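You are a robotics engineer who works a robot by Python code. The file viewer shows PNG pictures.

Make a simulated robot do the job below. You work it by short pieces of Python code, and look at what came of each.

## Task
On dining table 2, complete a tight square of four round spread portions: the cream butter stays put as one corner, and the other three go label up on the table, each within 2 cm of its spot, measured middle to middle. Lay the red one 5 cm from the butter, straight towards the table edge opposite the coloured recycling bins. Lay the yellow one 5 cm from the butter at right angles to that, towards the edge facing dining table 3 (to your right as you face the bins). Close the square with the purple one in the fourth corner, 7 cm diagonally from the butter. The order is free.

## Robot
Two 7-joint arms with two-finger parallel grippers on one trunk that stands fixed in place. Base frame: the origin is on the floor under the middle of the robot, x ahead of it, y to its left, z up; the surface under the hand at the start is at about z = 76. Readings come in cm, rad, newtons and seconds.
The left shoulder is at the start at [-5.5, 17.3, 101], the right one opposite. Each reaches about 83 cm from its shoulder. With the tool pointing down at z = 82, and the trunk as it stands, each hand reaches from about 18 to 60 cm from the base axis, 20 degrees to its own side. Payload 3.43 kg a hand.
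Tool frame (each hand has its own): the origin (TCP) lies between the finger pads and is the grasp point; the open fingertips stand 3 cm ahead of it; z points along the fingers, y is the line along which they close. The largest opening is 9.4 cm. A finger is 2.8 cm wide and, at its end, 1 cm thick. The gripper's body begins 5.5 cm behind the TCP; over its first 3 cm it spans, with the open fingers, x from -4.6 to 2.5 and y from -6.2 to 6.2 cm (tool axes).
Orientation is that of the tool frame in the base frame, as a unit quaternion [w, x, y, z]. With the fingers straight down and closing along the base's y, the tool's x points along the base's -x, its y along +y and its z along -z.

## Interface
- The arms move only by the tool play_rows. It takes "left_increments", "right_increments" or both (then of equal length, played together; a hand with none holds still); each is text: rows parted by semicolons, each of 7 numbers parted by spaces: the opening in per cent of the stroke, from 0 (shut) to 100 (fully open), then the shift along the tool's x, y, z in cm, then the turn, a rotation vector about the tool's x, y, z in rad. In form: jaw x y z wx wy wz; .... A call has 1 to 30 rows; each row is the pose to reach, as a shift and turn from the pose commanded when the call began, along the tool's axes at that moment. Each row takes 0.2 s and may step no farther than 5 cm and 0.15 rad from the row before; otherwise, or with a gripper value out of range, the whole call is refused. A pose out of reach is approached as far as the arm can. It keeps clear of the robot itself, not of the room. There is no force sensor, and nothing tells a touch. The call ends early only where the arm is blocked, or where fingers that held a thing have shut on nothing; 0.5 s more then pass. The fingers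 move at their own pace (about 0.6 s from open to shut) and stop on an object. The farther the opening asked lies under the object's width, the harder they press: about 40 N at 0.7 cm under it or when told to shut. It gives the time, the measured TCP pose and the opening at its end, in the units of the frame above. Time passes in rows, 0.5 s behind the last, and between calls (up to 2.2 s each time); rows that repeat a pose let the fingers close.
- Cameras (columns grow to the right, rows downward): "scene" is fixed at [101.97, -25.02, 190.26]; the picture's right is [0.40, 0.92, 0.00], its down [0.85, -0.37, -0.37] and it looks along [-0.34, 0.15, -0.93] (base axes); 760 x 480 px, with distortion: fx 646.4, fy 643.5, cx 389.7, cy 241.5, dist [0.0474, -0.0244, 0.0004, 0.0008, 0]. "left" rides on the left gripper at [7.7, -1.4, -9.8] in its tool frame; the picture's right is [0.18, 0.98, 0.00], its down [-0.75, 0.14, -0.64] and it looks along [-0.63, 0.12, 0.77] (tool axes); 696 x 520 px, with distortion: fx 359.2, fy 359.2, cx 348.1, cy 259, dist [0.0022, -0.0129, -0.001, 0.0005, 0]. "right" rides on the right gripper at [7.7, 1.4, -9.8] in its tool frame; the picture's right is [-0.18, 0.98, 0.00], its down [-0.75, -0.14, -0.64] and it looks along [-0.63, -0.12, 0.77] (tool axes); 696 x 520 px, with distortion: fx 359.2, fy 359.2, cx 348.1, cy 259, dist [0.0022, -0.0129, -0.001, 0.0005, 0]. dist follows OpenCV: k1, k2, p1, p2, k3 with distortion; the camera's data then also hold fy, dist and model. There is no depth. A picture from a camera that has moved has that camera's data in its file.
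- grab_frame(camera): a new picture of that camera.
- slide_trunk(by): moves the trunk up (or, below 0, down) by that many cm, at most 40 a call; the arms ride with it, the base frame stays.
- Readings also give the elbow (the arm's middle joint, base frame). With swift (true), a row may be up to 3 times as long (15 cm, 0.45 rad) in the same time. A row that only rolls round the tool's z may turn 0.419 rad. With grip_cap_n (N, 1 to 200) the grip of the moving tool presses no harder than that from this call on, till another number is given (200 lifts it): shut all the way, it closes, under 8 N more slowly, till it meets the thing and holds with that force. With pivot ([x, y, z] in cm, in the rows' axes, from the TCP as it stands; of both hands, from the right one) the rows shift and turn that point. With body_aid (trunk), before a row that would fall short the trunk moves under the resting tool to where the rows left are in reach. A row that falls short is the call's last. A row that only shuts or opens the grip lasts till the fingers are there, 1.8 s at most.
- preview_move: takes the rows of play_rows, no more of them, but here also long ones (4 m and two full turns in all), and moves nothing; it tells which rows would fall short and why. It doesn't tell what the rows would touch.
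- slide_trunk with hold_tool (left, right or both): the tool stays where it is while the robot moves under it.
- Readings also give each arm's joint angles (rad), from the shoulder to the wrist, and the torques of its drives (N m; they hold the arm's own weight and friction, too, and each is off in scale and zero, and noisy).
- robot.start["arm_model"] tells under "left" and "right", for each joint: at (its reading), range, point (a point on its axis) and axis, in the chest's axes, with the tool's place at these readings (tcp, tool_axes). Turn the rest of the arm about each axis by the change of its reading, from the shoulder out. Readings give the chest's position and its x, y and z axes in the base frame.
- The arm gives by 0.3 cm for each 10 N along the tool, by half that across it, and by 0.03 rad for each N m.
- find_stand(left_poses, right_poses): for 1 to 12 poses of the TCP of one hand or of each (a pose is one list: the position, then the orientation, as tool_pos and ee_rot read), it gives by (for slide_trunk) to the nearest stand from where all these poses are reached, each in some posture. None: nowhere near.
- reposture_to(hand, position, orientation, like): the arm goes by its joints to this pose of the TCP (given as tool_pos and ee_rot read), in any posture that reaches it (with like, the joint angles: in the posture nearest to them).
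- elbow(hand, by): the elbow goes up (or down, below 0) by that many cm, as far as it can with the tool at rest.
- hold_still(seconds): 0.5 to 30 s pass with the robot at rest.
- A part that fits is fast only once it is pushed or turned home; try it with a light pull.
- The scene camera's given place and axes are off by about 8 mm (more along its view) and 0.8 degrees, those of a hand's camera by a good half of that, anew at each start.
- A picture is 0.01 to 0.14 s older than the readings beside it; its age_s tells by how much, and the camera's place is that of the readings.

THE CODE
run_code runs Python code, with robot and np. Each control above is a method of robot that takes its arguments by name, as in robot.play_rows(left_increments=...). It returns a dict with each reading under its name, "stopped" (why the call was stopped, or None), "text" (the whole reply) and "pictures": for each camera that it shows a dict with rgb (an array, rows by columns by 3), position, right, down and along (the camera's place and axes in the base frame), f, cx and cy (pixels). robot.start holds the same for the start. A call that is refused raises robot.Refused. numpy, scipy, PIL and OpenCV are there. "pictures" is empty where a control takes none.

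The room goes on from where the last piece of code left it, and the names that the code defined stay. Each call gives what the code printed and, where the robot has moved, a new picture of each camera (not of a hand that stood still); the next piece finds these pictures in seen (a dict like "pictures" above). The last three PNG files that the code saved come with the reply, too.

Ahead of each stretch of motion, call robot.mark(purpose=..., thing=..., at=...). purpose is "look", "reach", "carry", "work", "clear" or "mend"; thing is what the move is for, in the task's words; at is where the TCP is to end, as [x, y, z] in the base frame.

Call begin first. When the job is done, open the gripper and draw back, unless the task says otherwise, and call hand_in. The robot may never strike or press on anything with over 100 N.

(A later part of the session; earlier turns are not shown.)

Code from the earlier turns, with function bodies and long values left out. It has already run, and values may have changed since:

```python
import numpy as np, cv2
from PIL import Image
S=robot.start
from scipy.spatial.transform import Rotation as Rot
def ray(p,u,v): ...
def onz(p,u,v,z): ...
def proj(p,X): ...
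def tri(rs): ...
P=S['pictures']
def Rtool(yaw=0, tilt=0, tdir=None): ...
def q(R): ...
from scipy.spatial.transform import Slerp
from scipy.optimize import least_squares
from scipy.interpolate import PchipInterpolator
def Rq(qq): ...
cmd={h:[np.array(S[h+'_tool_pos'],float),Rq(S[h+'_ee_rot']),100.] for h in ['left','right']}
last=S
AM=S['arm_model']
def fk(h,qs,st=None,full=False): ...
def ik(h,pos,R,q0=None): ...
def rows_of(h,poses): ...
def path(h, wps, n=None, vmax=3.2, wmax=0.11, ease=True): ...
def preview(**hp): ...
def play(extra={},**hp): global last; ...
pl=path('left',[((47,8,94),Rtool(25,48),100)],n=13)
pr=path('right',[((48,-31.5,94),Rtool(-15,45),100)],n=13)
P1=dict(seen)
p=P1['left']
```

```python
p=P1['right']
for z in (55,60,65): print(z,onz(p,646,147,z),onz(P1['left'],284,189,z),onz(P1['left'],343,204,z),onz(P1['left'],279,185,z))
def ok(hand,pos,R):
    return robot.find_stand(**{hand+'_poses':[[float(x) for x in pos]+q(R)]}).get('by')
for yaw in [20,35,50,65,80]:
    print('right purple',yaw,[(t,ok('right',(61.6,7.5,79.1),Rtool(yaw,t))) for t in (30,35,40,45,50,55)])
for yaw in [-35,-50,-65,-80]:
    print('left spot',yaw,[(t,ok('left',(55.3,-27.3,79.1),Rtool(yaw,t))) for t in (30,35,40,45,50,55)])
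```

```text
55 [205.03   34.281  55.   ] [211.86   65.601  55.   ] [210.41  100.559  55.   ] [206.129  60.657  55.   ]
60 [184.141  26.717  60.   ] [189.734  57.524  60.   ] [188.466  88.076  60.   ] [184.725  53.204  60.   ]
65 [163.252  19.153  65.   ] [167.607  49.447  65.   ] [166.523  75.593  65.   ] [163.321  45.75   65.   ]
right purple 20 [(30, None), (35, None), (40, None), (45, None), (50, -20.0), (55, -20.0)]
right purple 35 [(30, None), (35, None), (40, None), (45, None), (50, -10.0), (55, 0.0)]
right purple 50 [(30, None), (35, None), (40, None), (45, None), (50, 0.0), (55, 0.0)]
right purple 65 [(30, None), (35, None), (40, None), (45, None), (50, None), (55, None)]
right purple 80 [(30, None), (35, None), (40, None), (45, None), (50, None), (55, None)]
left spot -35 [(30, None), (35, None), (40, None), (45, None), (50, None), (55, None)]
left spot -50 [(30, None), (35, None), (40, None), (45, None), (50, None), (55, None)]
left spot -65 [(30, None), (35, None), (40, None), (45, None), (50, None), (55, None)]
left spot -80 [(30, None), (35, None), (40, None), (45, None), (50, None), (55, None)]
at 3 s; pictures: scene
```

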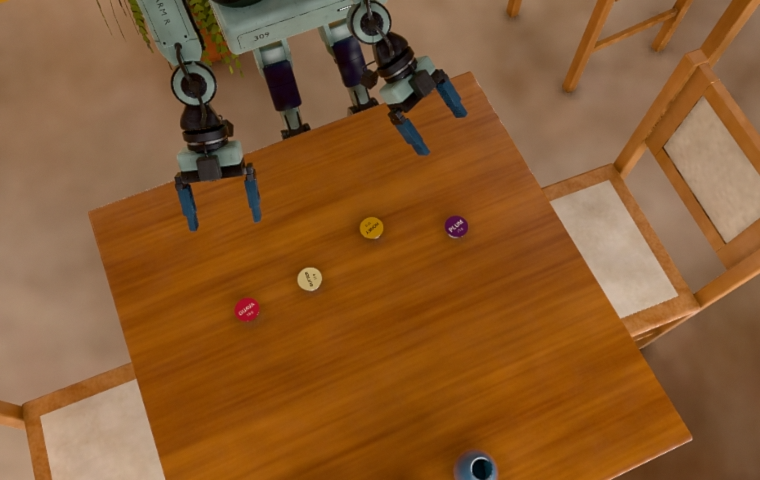

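```python
from PIL import ImageDraw
def zoom(p,box,k,name,pts=None,gamma=1):
    a=p['rgb'][box[1]:box[3],box[0]:box[2]]
    a=(255*(a/255.)**gamma).astype(np.uint8)
    im=Image.fromarray(a).resize((a.shape[1]*k,a.shape[0]*k),Image.BICUBIC)
    if pts is not None:
        d=ImageDraw.Draw(im)
        for u,v in pts:
            x,y=(u-box[0]+.5)*k,(v-box[1]+.5)*k;d.ellipse([x-2,y-2,x+2,y+2],fill=(0,255,0))
    im.save(name)
def tp(h,pts,st=None):
    st=st or last
    return Rq(st[h+'_ee_rot']).apply(np.array(pts,float))+np.array(st[h+'_tool_pos'])
sc=P1['scene']
zoom(sc,(330,0,490,170),7,'z1.png',proj(sc,tp('left',[[7.7,-1.4,-9.8],[0,4.7,3],[0,-4.7,3],[0,0,0]])),0.6)
zoom(sc,(140,60,300,240),7,'z2.png',proj(sc,tp('right',[[7.7,1.4,-9.8],[0,4.7,3],[0,-4.7,3],[0,0,0]])),0.6)
zoom(P1['right'],(300,0,400,100),10,'z3.png')
```

```text
at 3 s; pictures: z1.png, z2.png, z3.png
```

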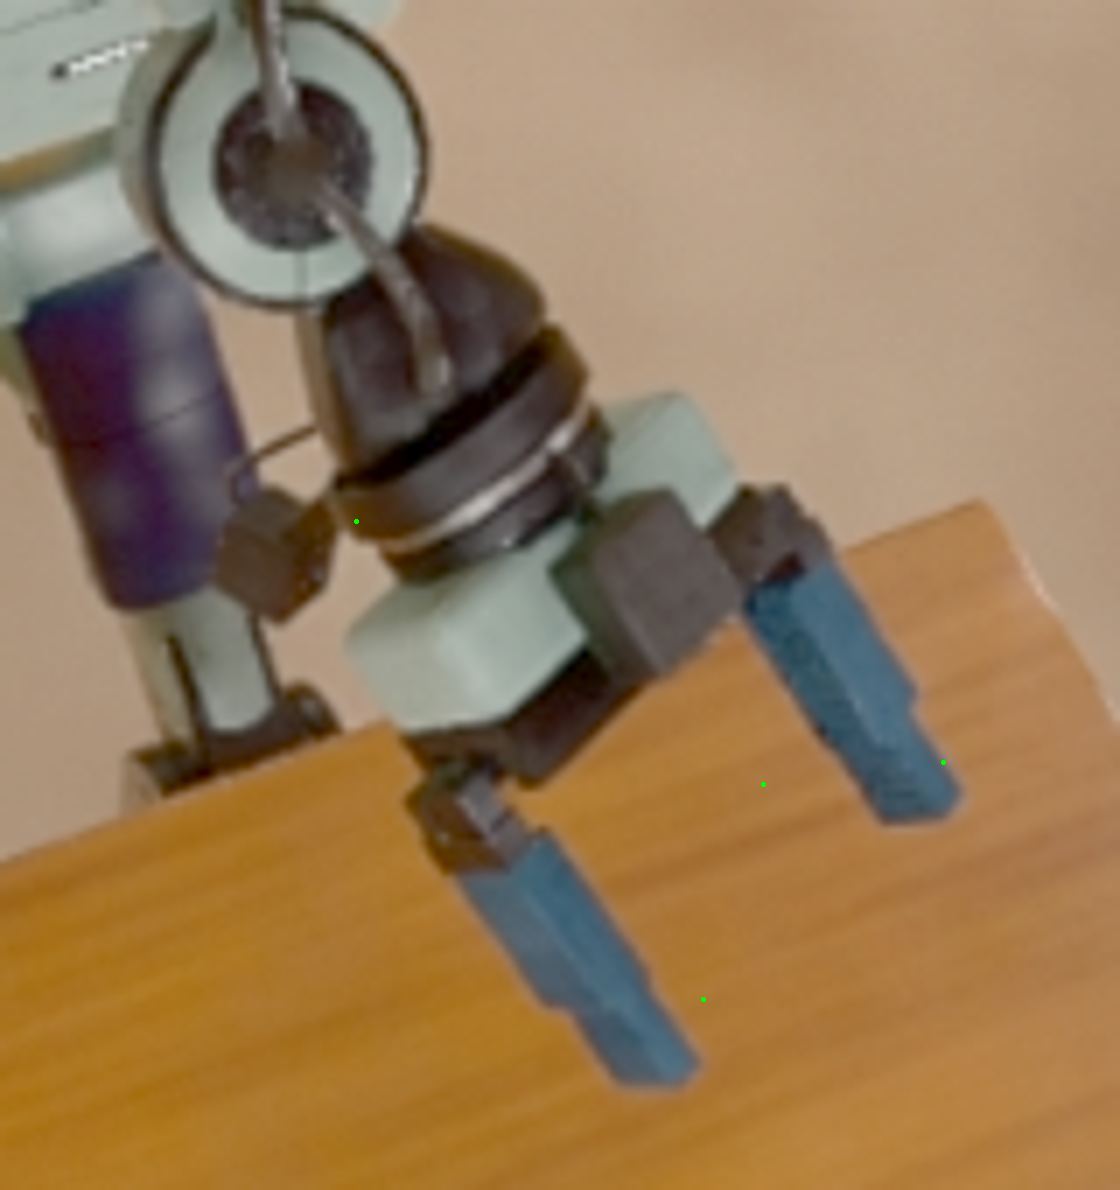

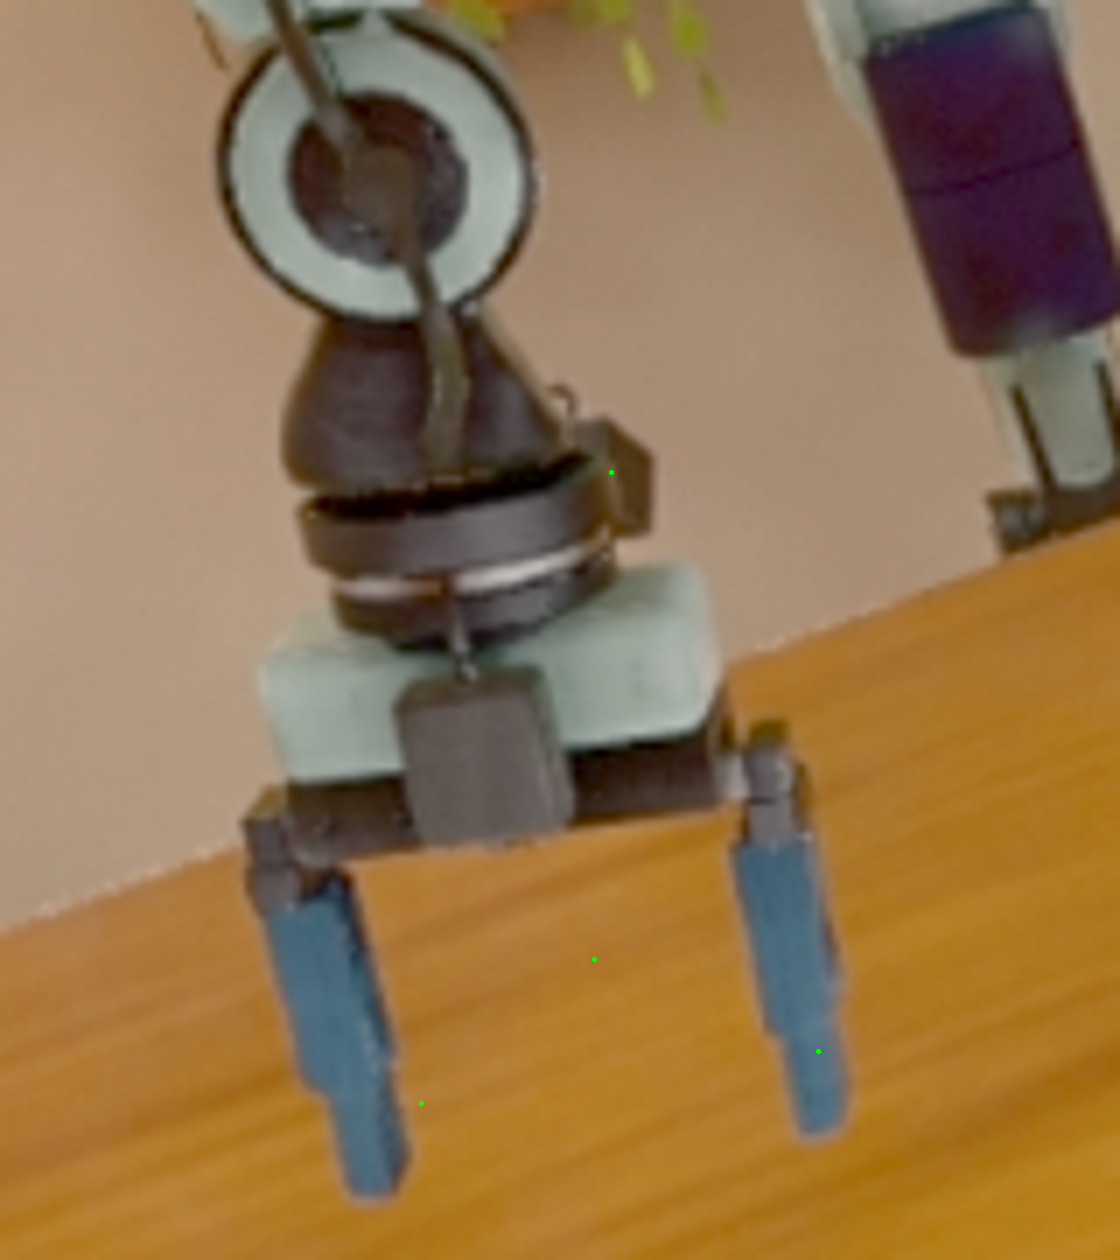

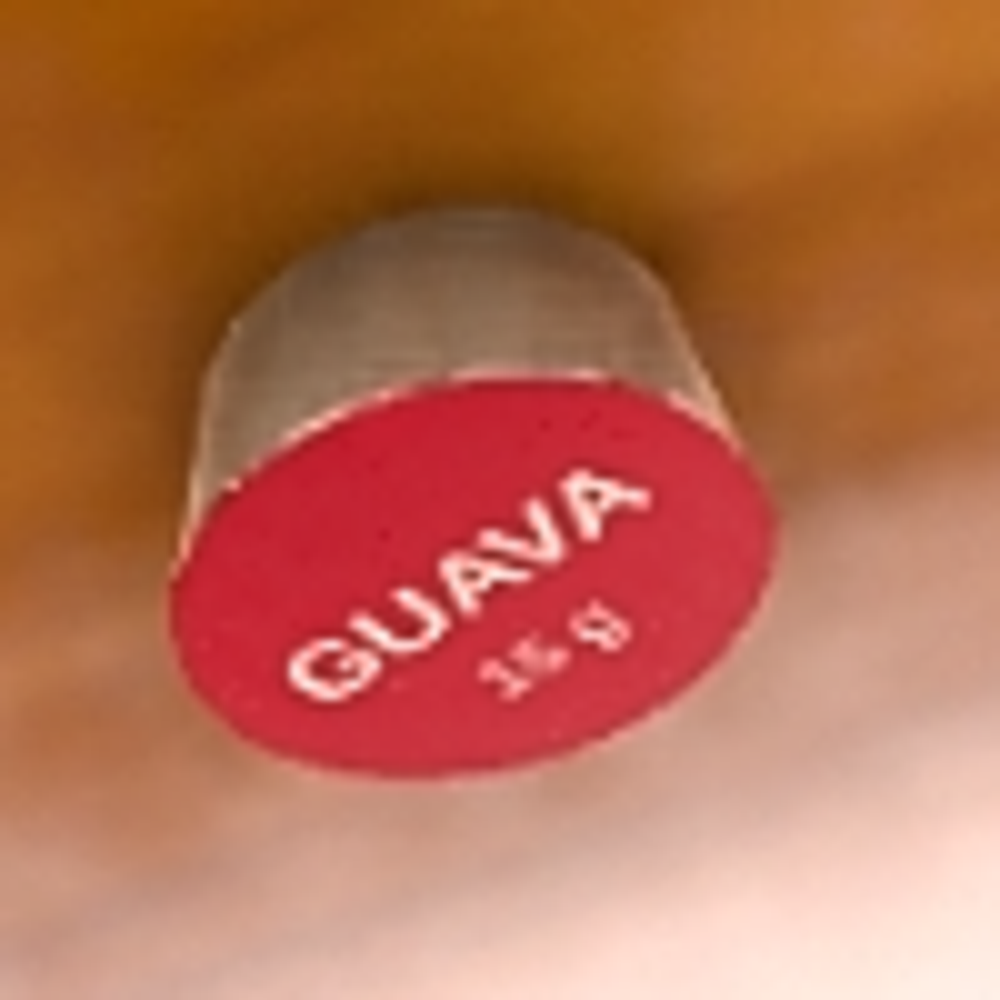

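```python
pr_=P['right']
pts=[[x,y,z] for x in (-1.4,-1,0,1,1.4) for y in (-4.7,4.7) for z in (0,3)]
g=proj(pr_,tp('right',pts,S))
zoom(pr_,(170,190,290,330),8,'z1.png',g,0.6)
zoom(pr_,(460,145,580,285),8,'z2.png',g,0.6)
for a,b in zip(pts,g): print(a,b)
```

```text
[-1.4, -4.7, 0] [238.945 296.015]
[-1.4, -4.7, 3] [254.221 248.446]
[-1.4, 4.7, 0] [486.014 261.92 ]
[-1.4, 4.7, 3] [465.208 215.935]
[-1, -4.7, 0] [235.004 288.866]
[-1, -4.7, 3] [251.083 241.565]
[-1, 4.7, 0] [486.659 253.45 ]
[-1, 4.7, 3] [465.402 207.983]
[0, -4.7, 0] [224.491 269.787]
[0, -4.7, 3] [242.787 223.374]
[0, 4.7, 0] [488.387 230.713]
[0, 4.7, 3] [465.916 186.872]
[1, -4.7, 0] [212.92  248.779]
[1, -4.7, 3] [233.788 203.629]
[1, 4.7, 0] [490.306 205.452]
[1, 4.7, 3] [466.475 163.811]
[1.4, -4.7, 0] [207.96  239.769]
[1.4, -4.7, 3] [229.97  195.251]
[1.4, 4.7, 0] [491.134 194.544]
[1.4, 4.7, 3] [466.712 153.979]
at 3 s; pictures: z1.png, z2.png
```

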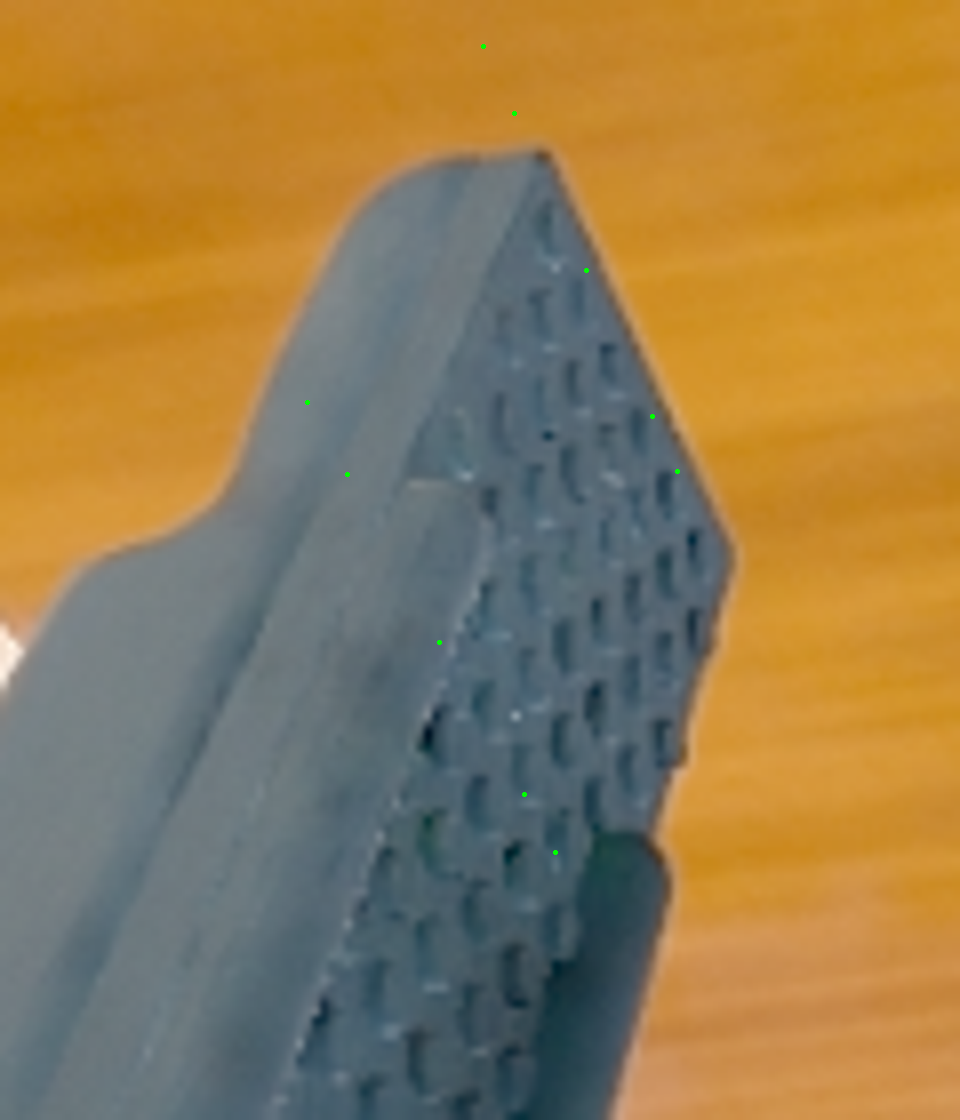

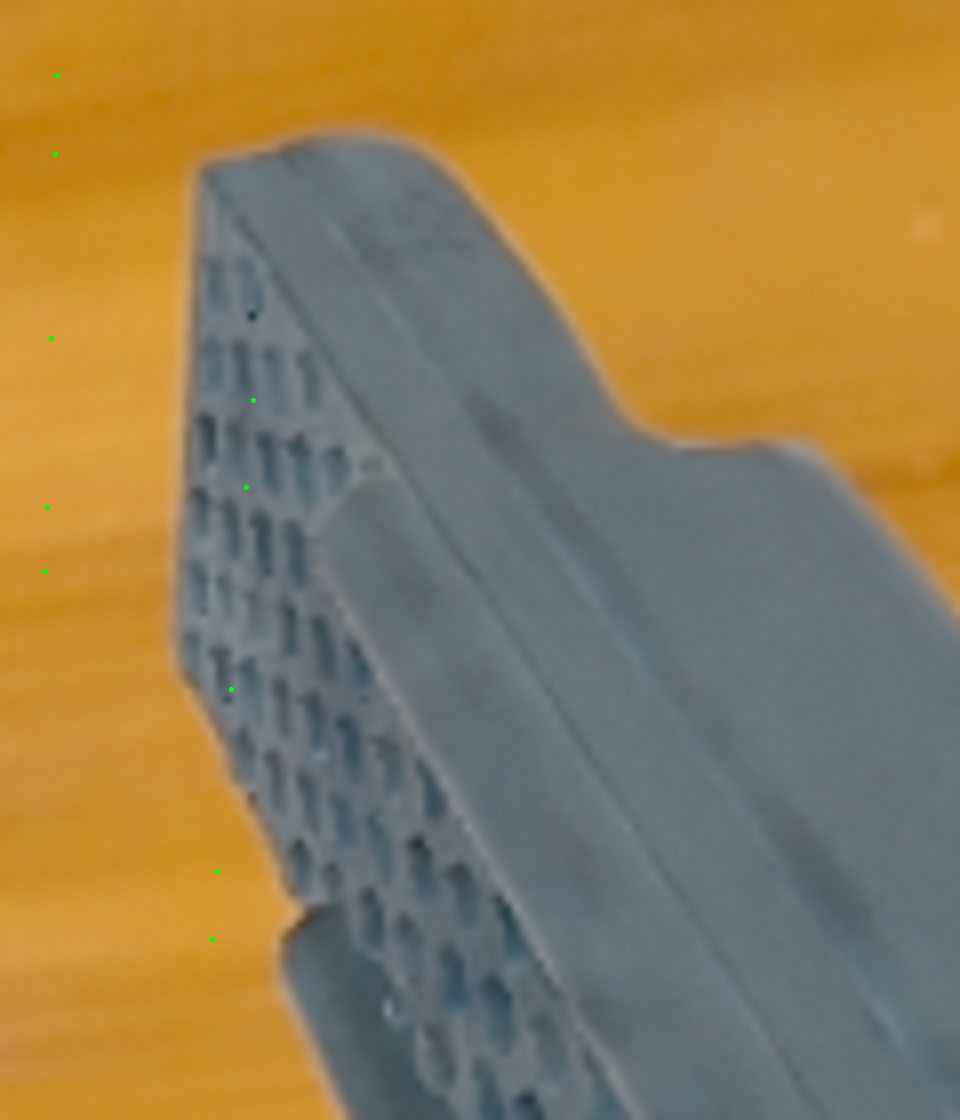

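```python
from scipy.ndimage import map_coordinates, gaussian_filter
def rim(p,seed,thr,win=45):
    # contour of a label by colour, refined along the normals
    a=p['rgb'].astype(np.float32)/255
    lab=cv2.cvtColor(a,cv2.COLOR_RGB2Lab)
    u,v,rad=seed
    yy,xx=np.mgrid[:a.shape[0],:a.shape[1]]
    dd=np.hypot(xx-u,yy-v)
    c=np.median(lab[(dd<rad*0.75)],axis=0)
    m=((np.linalg.norm(lab-c,axis=2)<thr)&(dd<rad*1.9)).astype(np.uint8)
    m=cv2.morphologyEx(m,cv2.MORPH_CLOSE,np.ones((3,3),np.uint8))
    cs,_=cv2.findContours(m,cv2.RETR_EXTERNAL,cv2.CHAIN_APPROX_NONE)
    cc=max(cs,key=cv2.contourArea);hull=cv2.convexHull(cc)[:,0]
    hull=hull[hull[:,1]>0]
    (cx,cy),(A,B),an=cv2.fitEllipse(hull.astype(np.float32))
    an=np.radians(an);M=np.array([[np.cos(an),-np.sin(an)],[np.sin(an),np.cos(an)]])
    out=[]
    for t in np.linspace(0,2*np.pi,40,endpoint=False):
        x=M@[A/2*np.cos(t),B/2*np.sin(t)]+[cx,cy];n=M@[B*np.cos(t),A*np.sin(t)];n/=np.linalg.norm(n)
        s=np.arange(-2,3.6,.1);X=x+s[:,None]*n
        if X.min()<0 or X[:,0].max()>a.shape[1]-1: continue
        pr=np.stack([map_coordinates(lab[...,k],[X[:,1],X[:,0]],order=1) for k in range(3)],1)
        i0,o0=pr[:5].mean(0),pr[-8:].mean(0)
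        if np.linalg.norm(i0-c)>thr*1.3: continue
        f=(pr-i0)@(o0-i0)/np.sum((o0-i0)**2)
        out.append(X[np.argmax(f>0.5)])
    return np.array(out)
views=[]  # (camera, picture, {name: rim points})
def addview(cam,p,seeds):
    d={n:rim(p,s[:3],s[3]) for n,s in seeds.items()};views.append((cam,p,d));return d
addview('scene',P['scene'],{'red':(247,309.5,12,18),'butter':(309.5,278.5,12,18),'yellow':(371.5,227.5,11,11),'purple':(456.3,226.3,11,22)})
addview('right',P['right'],{'red':(335,293,12,18),'butter':(424.5,275.5,13,18),'purple':(659.5,250.5,14,22)})
addview('left',P['left'],{'purple':(356.5,318,13,22)})
addview('right',P1['right'],{'red':(347,57,21,16)})
addview('left',P1['left'],{'purple':(266,14,22,22)})
def montage(vs,name):
    tiles=[]
    for cam,p,d in vs:
        for n,pts in d.items():
            c=pts.mean(0);h=int(max(np.ptp(pts,axis=0))*0.7)+2
            k=300/(2*h)
            M=np.array([[k,0,150-k*c[0]],[0,k,150-k*c[1]]]);t=cv2.warpAffine(p['rgb'],M,(300,300),flags=cv2.INTER_CUBIC)
            for x in pts: cv2.circle(t,tuple(np.round(M@[*x,1]).astype(int).tolist()),1,(0,255,0),-1)
            tiles.append(t)
    while len(tiles)%4: tiles.append(np.zeros((300,300,3),np.uint8))
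    Image.fromarray(np.vstack([np.hstack(tiles[i:i+4]) for i in range(0,len(tiles),4)])).save(name)
montage(views,'z1.png')
zoom(P['left'],(160,135,280,275),8,'z2.png',None,0.6)
zoom(P['left'],(440,180,560,320),8,'z3.png',None,0.6)
```

```text
at 3 s; pictures: z1.png, z2.png, z3.png
```

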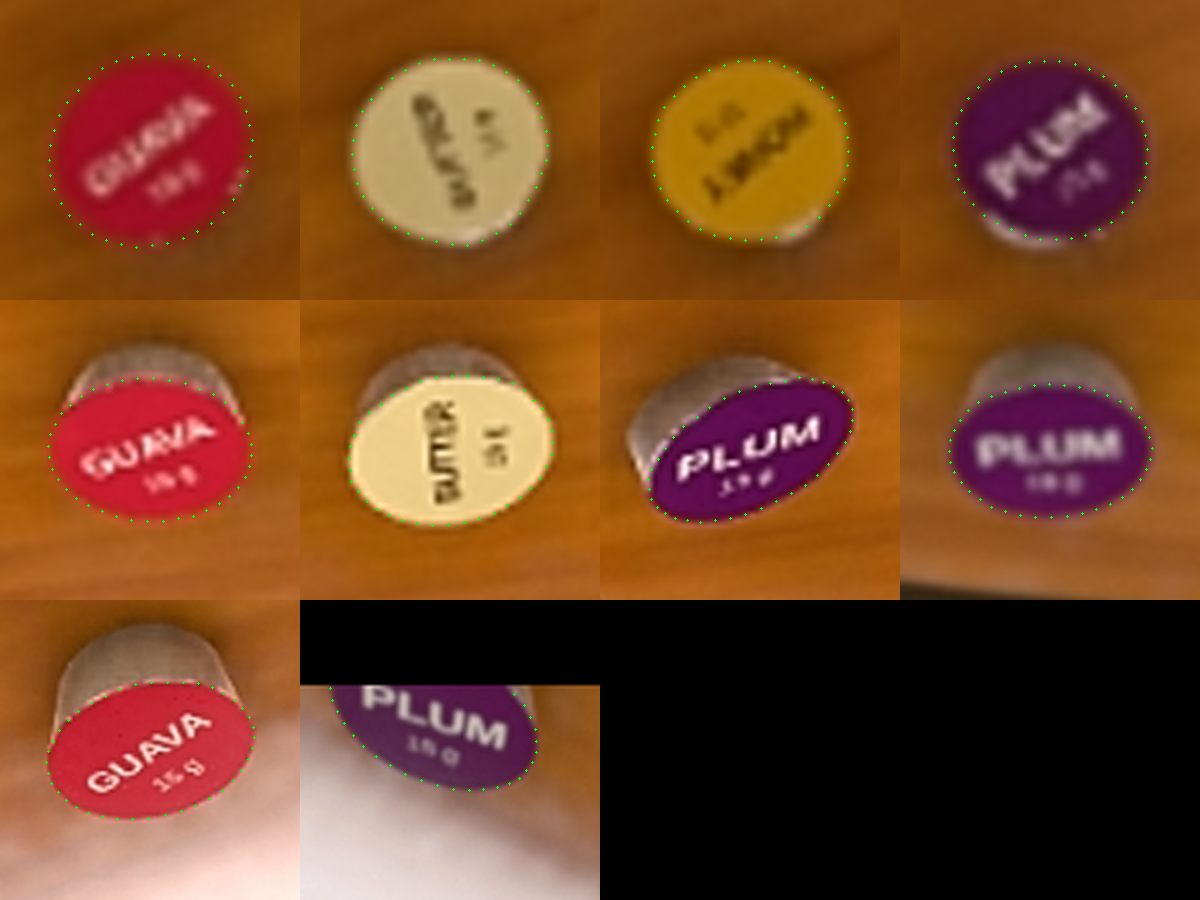

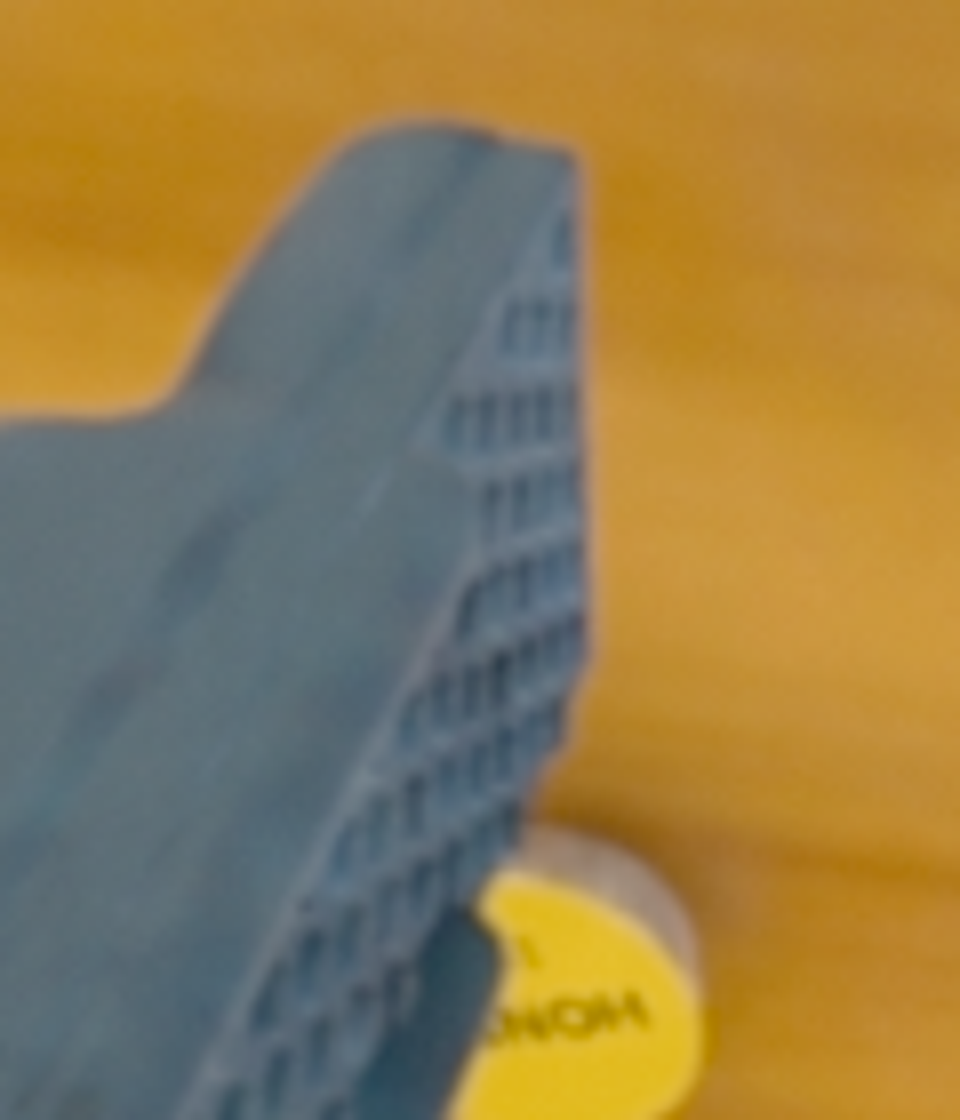

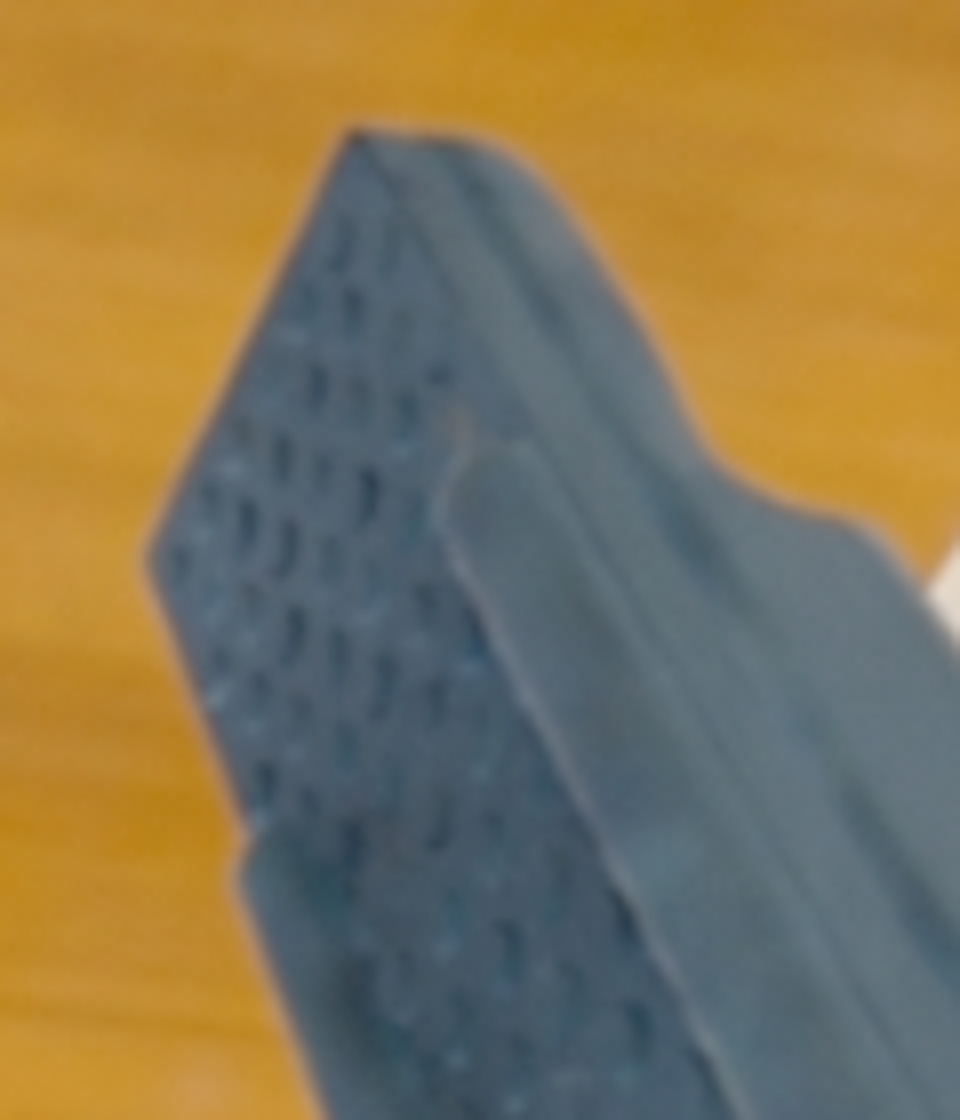

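```python
def adj(p,x):
    A=np.array([p['right'],p['down'],p['along']]).T
    U,_,Vt=np.linalg.svd(A);A=U@Vt
    B=A@Rot.from_rotvec(x[3:6]).as_matrix()
    o=dict(p);o['position']=np.array(p['position'])+A@x[:3];o['right'],o['down'],o['along']=B.T
    return o
def rays(p,uv):
    K=np.array([[p['f'],0,p['cx']],[0,p.get('fy',p['f']),p['cy']],[0,0,1.]])
    n=cv2.undistortPoints(np.array(uv,float).reshape(-1,1,2),K,np.array(p['dist'],float))[:,0]
    return n[:,:1]*p['right']+n[:,1:]*p['down']+p['along']
def onzs(p,uv,z):
    d=rays(p,uv);return p['position']+d*((z-p['position'][2])/d[:,2:])
def circres(p,uv,c,z,r):
    X=onzs(p,uv,z);d=X[:,:2]-c;n=np.linalg.norm(d,axis=1)
    Y=np.c_[c+d/n[:,None]*r,np.full(len(n),z)]
    return np.sign(n-r)*np.linalg.norm(proj(p,Y)-uv,axis=1)
tips={'right':[(237.9,208.3),(261.7,258.9),(484.5,165.1),(481.4,227.0)],'left':[(232.0,153.3),(233.9,217.6),(482.9,195.1),(457.4,249.5)]}
screws={'right':[(135.7,433.7),(229,425.5),(488.3,401.7),(609.5,390)],'left':[(127.7,369),(255.3,381.3),(528.3,407),(625.7,415.3)]}
S1=last
sct={'left':[(423.8,152.6),(460.6,114.6)],'right':[(193.8,228.1),(257.4,219.5)]}
bott=[('right',P1['right'],'red',np.array([(240,322),(290,265),(350,228),(420,207),(490,203),(560,213),(620,243),(660,285)])/10-.5+[300,0])]
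corners=[('scene',P['scene'],0,(88.5,212)),('scene',P['scene'],1,(470.5,71.5)),('scene',P['scene'],2,(692,438)),('right',P['right'],0,(42.5,77)),('right',P1['right'],3,(347,209)),('left',P1['left'],2,(275,180))]
names=['red','butter','yellow','purple']
init={'red':(61.5,-35),'butter':(60.5,-22.3),'yellow':(55.5,-7.5),'purple':(61.6,7.5)}
ci={'scene':0,'right':6,'left':12}
def unpack(x):
    return dict(zt=x[18],h=x[19],r=x[20],rb=x[21],w=x[22],yp=x[23],zp=x[24],sc=x[25:29],tb=x[29:34],pos={n:x[34+2*i:36+2*i] for i,n in enumerate(names)})
def res(x,verbose=False):
    u=unpack(x);out={}
    C=lambda cam,p:adj(p,x[ci[cam]:ci[cam]+6])
    out['prior']=np.r_[x[0:3]/[.7,.7,1.2],x[3:6]/.011,x[6:9]/.35,x[9:12]/.007,x[12:15]/.35,x[15:18]/.007,(u['w']-1.35)/.1,(u['yp']-4.8)/.25,(u['zp']-3)/.08,(u['zt']-76)/.5]
    for i,(cam,p,d) in enumerate(views):
        for n,uv in d.items(): out[f'{i}{cam}{n}']=circres(C(cam,p),uv,u['pos'][n],u['zt']+u['h'],u['r'])/(2.0+np.ptp(uv[:,0])/40)
    for i,(cam,p,n,uv) in enumerate(bott): out[f'b{i}']=circres(C(cam,p),uv,u['pos'][n],u['zt'],u['rb'])/1.5
    for h in tips:
        p=C(h,P[h]);w,yp,zp=u['w'],u['yp'],u['zp'];xs,zs,y1,y2=u['sc']
        out['tip'+h]=(proj(p,tp(h,[[w,-yp,zp],[-w,-yp,zp],[w,yp,zp],[-w,yp,zp]],S))-tips[h]).ravel()/1.2
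        out['scr'+h]=(proj(p,tp(h,[[xs,-y2,zs],[xs,-y1,zs],[xs,y1,zs],[xs,y2,zs]],S))-screws[h]).ravel()/1.5
        out['sct'+h]=(proj(C('scene',P1['scene']),tp(h,[[0,-yp-.5,zp],[0,yp+.5,zp]],S1))-sct[h]).ravel()/1.5
    cx,cy,a,b,th=u['tb'];M=np.array([[np.cos(th),-np.sin(th)],[np.sin(th),np.cos(th)]])
    for i,(cam,p,k,uv) in enumerate(corners):
        X=M@(np.array([(-1,-1),(-1,1),(1,1),(1,-1)][k])*[a,b])+[cx,cy]
        out[f'c{i}']=(proj(C(cam,p),[*X,u['zt']])[0]-uv)/1.5
    if verbose: print({k:round(float(np.sqrt(np.mean(v**2))),2) for k,v in out.items()})
    return np.concatenate(list(out.values()))
def solve():
    global XS,U
    x0=np.r_[np.zeros(18),76,1.9,2.2,1.8,1.35,4.8,3,2.2,-6.2,2,4,71,-16,41,41,0,np.ravel([init[n] for n in names])]
    s=least_squares(res,x0,x_scale='jac',diff_step=None);XS=s.x;U=unpack(XS);res(XS,True)
    sd=unpack(np.sqrt(np.diag(np.linalg.inv(s.jac.T@s.jac))))
    print('cams',XS[:18].reshape(3,6));print(U);print('sd',sd)
solve()
def cal(cam,p): return adj(p,XS[ci[cam]:ci[cam]+6])
```

```text
{'prior': 0.87, '0scenered': 0.13, '0scenebutter': 0.11, '0sceneyellow': 0.04, '0scenepurple': 0.05, '1rightred': 0.11, '1rightbutter': 0.06, '1rightpurple': 0.12, '2leftpurple': 0.1, '3rightred': 0.05, '4leftpurple': 0.14, 'b0': 0.19, 'tipright': 0.37, 'scrright': 0.08, 'sctright': 0.32, 'tipleft': 0.26, 'scrleft': 0.05, 'sctleft': 0.38, 'c0': 0.57, 'c1': 0.4, 'c2': 0.12, 'c3': 0.31, 'c4': 0.46, 'c5': 0.18}
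cams [[ 0.096 -0.145 -0.394  0.012  0.004  0.009]
 [-0.4   -0.577  0.38  -0.006 -0.005  0.002]
 [-0.448 -0.15   0.719  0.003 -0.     0.007]]
{'zt': np.float64(75.92110959568346), 'h': np.float64(1.7608432487751398), 'r': np.float64(2.2574397711360694), 'rb': np.float64(1.6950997433019541), 'w': np.float64(1.3639397993595554), 'yp': np.float64(4.733518265557688), 'zp': np.float64(2.950528455343614), 'sc': array([ 2.417, -6.354,  2.148,  3.915]), 'tb': array([ 70.094, -14.968,  41.654,  41.519,  -0.   ]), 'pos': {'red': array([ 60.515, -34.847]), 'butter': array([ 59.581, -22.392]), 'yellow': array([54.651, -7.816]), 'purple': array([60.916,  7.147])}}
sd {'zt': np.float64(0.16786242149020683), 'h': np.float64(0.12097978191526022), 'r': np.float64(0.023153572323729107), 'rb': np.float64(0.1113814033815794), 'w': np.float64(0.020510142700637113), 'yp': np.float64(0.034633134820456095), 'zp': np.float64(0.0716722217003767), 'sc': array([0.104, 0.086, 0.047, 0.083]), 'tb': array([0.218, 0.151, 0.208, 0.205, 0.003]), 'pos': {'red': array([0.146, 0.081]), 'butter': array([0.147, 0.091]), 'yellow': array([0.171, 0.138]), 'purple': array([0.148, 0.087])}}
at 3 s; pictures: none, as the robot has not moved
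```

```python
def gpose(c,yaw,tilt,f=0.2,h0=0.35,up=0,back=0):
    R=Rtool(yaw,tilt);a=np.radians(yaw);fw=np.array([np.cos(a),np.sin(a),0])
    corner=np.array([c[0],c[1],U['zt']+h0+up])-(f+back)*fw
    return corner-R.apply([1.4,0,3]),R
B=U['pos']['butter'].copy()
spot={'red':B+[-5.1,0],'yellow':B+[0,-5.15],'purple':B+[-5.2,-5.2]}
def seq(ty=38,yy=0,yp=-55,py=48,pt=50):
    o=[]
    for n,y0,y1,t in [('red',-14,-5,35),('yellow',yy,yp,ty),('purple',py,45,pt)]:
        c=U['pos'][n]
        o+=[(*gpose(c,y0,t,up=4,back=2),75),(*gpose(c,y0,t),75),(*gpose(c,y0,t,up=4),75),(*gpose(spot[n],y1,t,up=4),75),(*gpose(spot[n],y1,t),75),(*gpose(spot[n],y1,t,up=5),75)]
    return o
r=preview(right=seq())
for p_,R_,_ in seq():
    w=p_-20.5*R_.apply([0,0,1]);print(p_,w,np.linalg.norm(w-[-5.48,-17.31,100.9]).round(1))
```

```text
every row is in reach
[ 57.823 -34.176  83.532] [ 46.414 -31.332 100.324] 53.8
[ 59.764 -34.66   79.532] [ 48.355 -31.815  96.324] 55.9
[ 59.764 -34.66   83.532] [ 48.355 -31.815 100.324] 55.8
[ 53.71  -22.324  83.532] [ 41.997 -21.3   100.324] 47.6
[ 53.71  -22.324  79.532] [ 41.997 -21.3    96.324] 47.9
[ 53.71  -22.324  84.532] [ 41.997 -21.3   101.324] 47.6
[51.707 -7.816 83.497] [39.086 -7.816 99.651] 45.6
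[53.707 -7.816 79.497] [41.086 -7.816 95.651] 47.8
[53.707 -7.816 83.497] [41.086 -7.816 99.651] 47.5
[ 59.04  -26.769  83.497] [ 51.801 -16.43   99.651] 57.3
[ 59.04  -26.769  79.497] [ 51.801 -16.43   95.651] 57.5
[ 59.04  -26.769  84.497] [ 51.801 -16.43  100.651] 57.3
[58.509  4.473 83.272] [48.001 -7.197 96.449] 54.6
[59.847  5.96  79.272] [49.339 -5.711 92.449] 56.7
[59.847  5.96  83.272] [49.339 -5.711 96.449] 56.2
[ 53.251 -28.722  83.272] [ 42.147 -39.826  96.449] 52.9
[ 53.251 -28.722  79.272] [ 42.147 -39.826  92.449] 53.4
[ 53.251 -28.722  84.272] [ 42.147 -39.826  97.449] 52.8
at 3 s; pictures: scene
```

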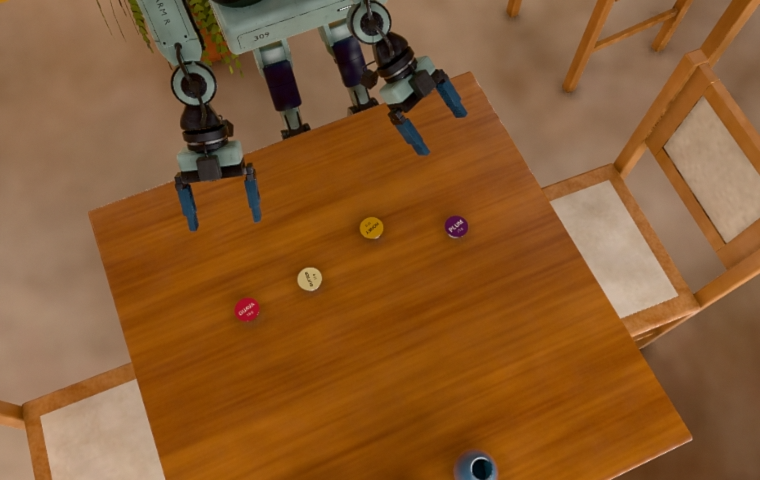

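```python
pg,Rg=gpose(U['pos']['red'],-12,33,f=0.3,up=3.5,back=1.8)
pr=path('right',[(pg,Rg,76)],n=9)
pl=path('left',[((35,20,99),Rtool(20,30),100)],n=9)
r=preview(left=pl,right=pr)
if 'every row' in r['text']:
    robot.mark(purpose='reach',thing='red portion',at=gpose(U['pos']['red'],-12,33,f=0.3)[0].tolist())
    r=play(left=pl,right=pr)
```

```text
every row is in reach
left cmd [35. 20. 99.] meas [34.8, 20.11, 98.7] rot err [-0.003 -0.003 -0.   ] gap 9.41 q [-1.009, -0.033, -0.74, 2.204, -1.103, 0.714, 1.295] tau [-3.52, -2.76, 3.27, -5.83, -0.33, -0.12, 0.07] elbow [1.59, 27.93, 130.76]
right cmd [ 58.011 -34.315  83.05 ] meas [57.91, -34.47, 82.87] rot err [ 0.001 -0.003 -0.001] gap 7.08 q [0.33, 0.777, 0.192, 1.25, -0.88, 0.435, 0.524] tau [-6.35, -17.18, 2.04, -5.2, -0.21, -0.67, -0.11] elbow [20.88, -31.11, 114.27]
stopped: None chest [-8.45, 0.03, 101.32]
at 6 s; pictures: scene, right, left
```

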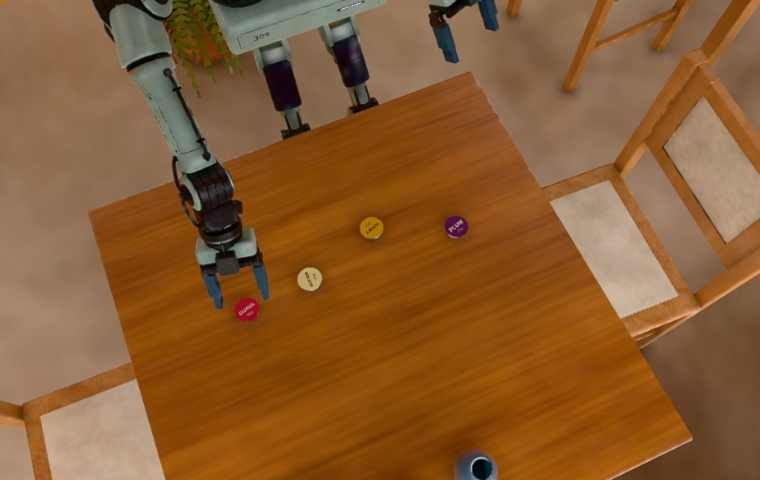

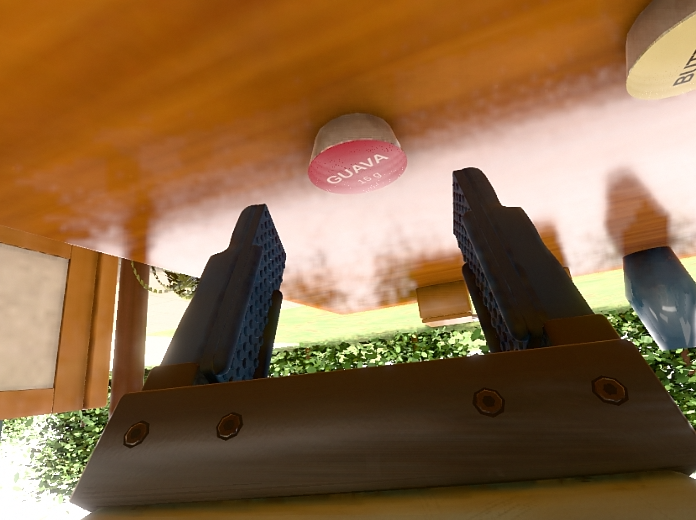

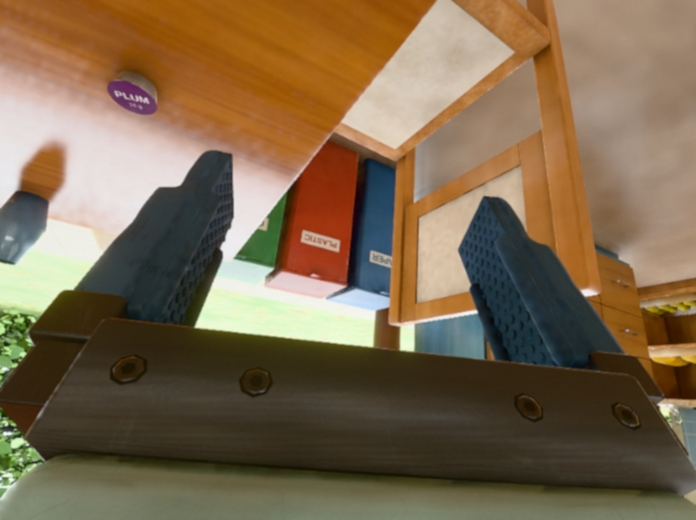

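```python
P2=dict(seen);S2=last
def cuppts(c,dz=0):
    t=np.linspace(0,2*np.pi,36,endpoint=False)
    return np.r_[np.c_[c[0]+U['r']*np.cos(t),c[1]+U['r']*np.sin(t),np.full(36,U['zt']+U['h']+dz)],np.c_[c[0]+U['rb']*np.cos(t),c[1]+U['rb']*np.sin(t),np.full(36,U['zt']+dz)]]
zoom(P2['right'],(295,95,425,210),8,'z1.png',proj(cal('right',P2['right']),cuppts(U['pos']['red'])))
zoom(P2['right'],(596,0,696,115),8,'z2.png',proj(cal('right',P2['right']),cuppts(U['pos']['butter'])))
print(tri([ray(cal('left',P2['left']),347,284),ray(cal('left',P1['left']),376,196)]),onz(cal('left',P2['left']),358,153,0))
```

```text
(array([144.899,  76.382,  63.27 ]), [0.3220985832396896, 0.3220985832397161]) [146.826  76.837   0.   ]
at 6 s; pictures: z1.png, z2.png
```

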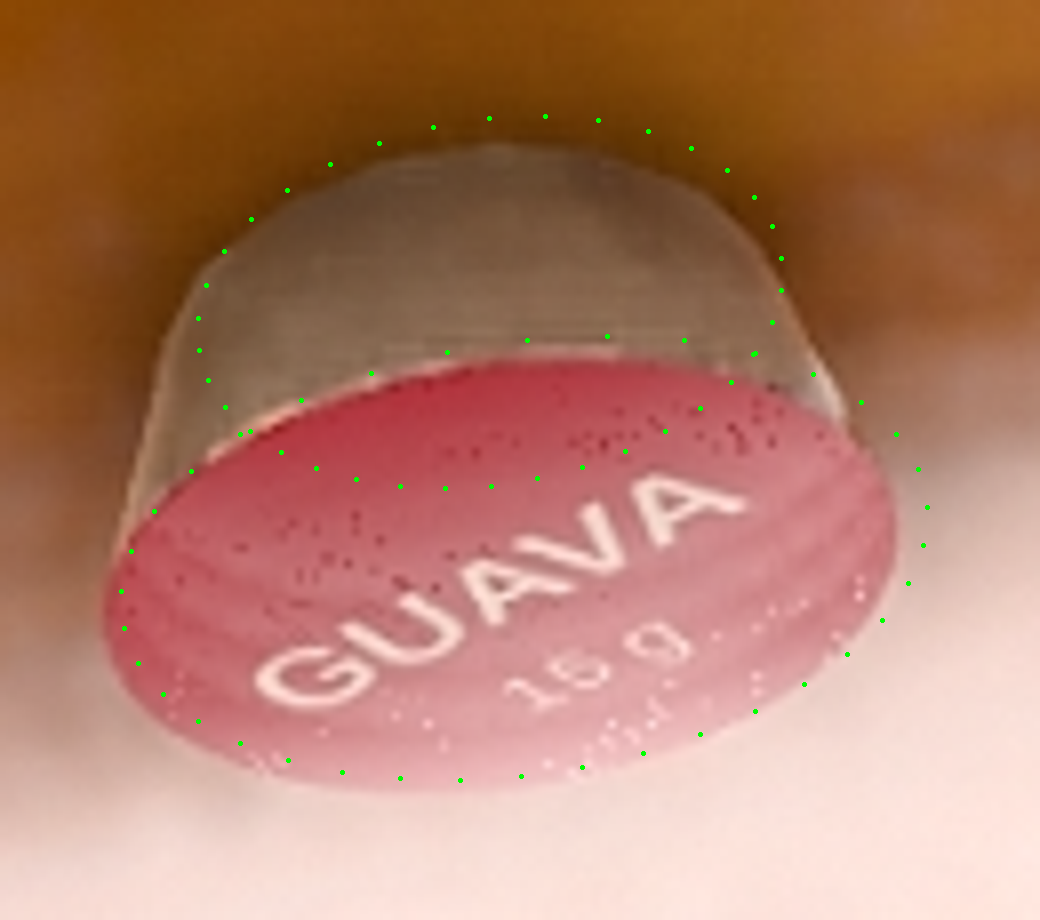

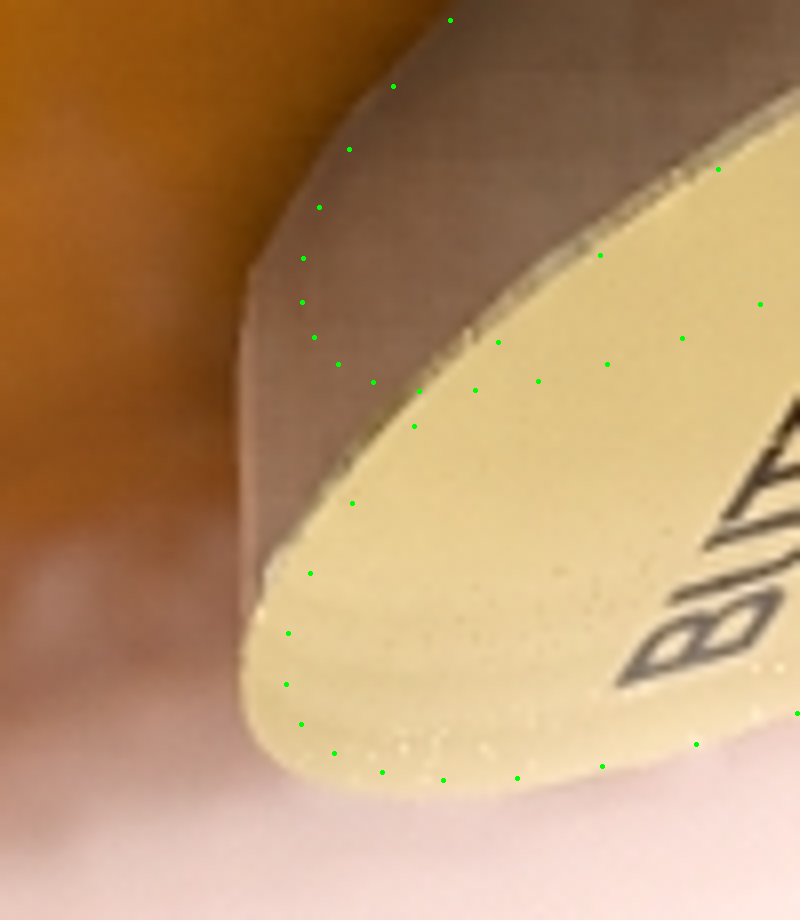

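```python
def zp(pts,box,k): return np.array(pts,float)/k-.5+box[:2]
views.append(('right',P2['right'],{
 'red':zp([(102,610),(120,550),(205,460),(300,405),(440,360),(560,348),(690,360),(790,392),(860,447),(897,520),(880,590),(800,680),(680,745),(560,782),(430,794),(300,783),(190,738),(125,675)],(295,95),8),
 'butter':zp([(795,88),(680,168),(540,262),(430,368),(340,465),(270,560),(241,670),(262,750),(330,790),(430,800),(560,785),(700,752),(790,722)],(596,0),8)}))
bott.append(('right',P2['right'],'red',zp([(205,272),(260,225),(340,178),(420,152),(510,142),(600,153),(690,185),(755,240)],(295,95),8)))
solve()
zoom(P2['right'],(295,95,425,210),8,'z1.png',proj(cal('right',P2['right']),cuppts(U['pos']['red'])))
```

```text
{'prior': 0.93, '0scenered': 0.16, '0scenebutter': 0.11, '0sceneyellow': 0.04, '0scenepurple': 0.05, '1rightred': 0.12, '1rightbutter': 0.1, '1rightpurple': 0.12, '2leftpurple': 0.1, '3rightred': 0.14, '4leftpurple': 0.14, '5rightred': 0.22, '5rightbutter': 0.3, 'b0': 0.57, 'b1': 0.43, 'tipright': 0.38, 'scrright': 0.24, 'sctright': 0.47, 'tipleft': 0.29, 'scrleft': 0.1, 'sctleft': 0.22, 'c0': 0.72, 'c1': 0.45, 'c2': 0.12, 'c3': 0.42, 'c4': 0.24, 'c5': 0.11}
cams [[ 0.093 -0.158 -0.9    0.011  0.005  0.009]
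 [-0.375 -0.659  0.388 -0.01  -0.007  0.002]
 [-0.467 -0.212  0.729  0.001  0.     0.007]]
{'zt': np.float64(75.85204543423598), 'h': np.float64(1.6947560250917921), 'r': np.float64(2.278847748476397), 'rb': np.float64(1.738103741426017), 'w': np.float64(1.3683737081736296), 'yp': np.float64(4.743743160929362), 'zp': np.float64(3.006507530114533), 'sc': array([ 2.383, -6.276,  2.179,  3.97 ]), 'tb': array([ 70.332, -14.994,  41.814,  41.696,  -0.001]), 'pos': {'red': array([ 60.734, -35.009]), 'butter': array([ 59.768, -22.507]), 'yellow': array([54.811, -7.838]), 'purple': array([61.113,  7.185])}}
sd {'zt': np.float64(0.11060834950406498), 'h': np.float64(0.07913793455200266), 'r': np.float64(0.019902292441824225), 'rb': np.float64(0.06913982390197194), 'w': np.float64(0.020188801073255404), 'yp': np.float64(0.030571513938404057), 'zp': np.float64(0.0686307600761495), 'sc': array([0.1  , 0.075, 0.044, 0.077]), 'tb': array([0.195, 0.145, 0.184, 0.173, 0.003]), 'pos': {'red': array([0.112, 0.052]), 'butter': array([0.108, 0.062]), 'yellow': array([0.157, 0.138]), 'purple': array([0.12 , 0.083])}}
at 6 s; pictures: z1.png
```

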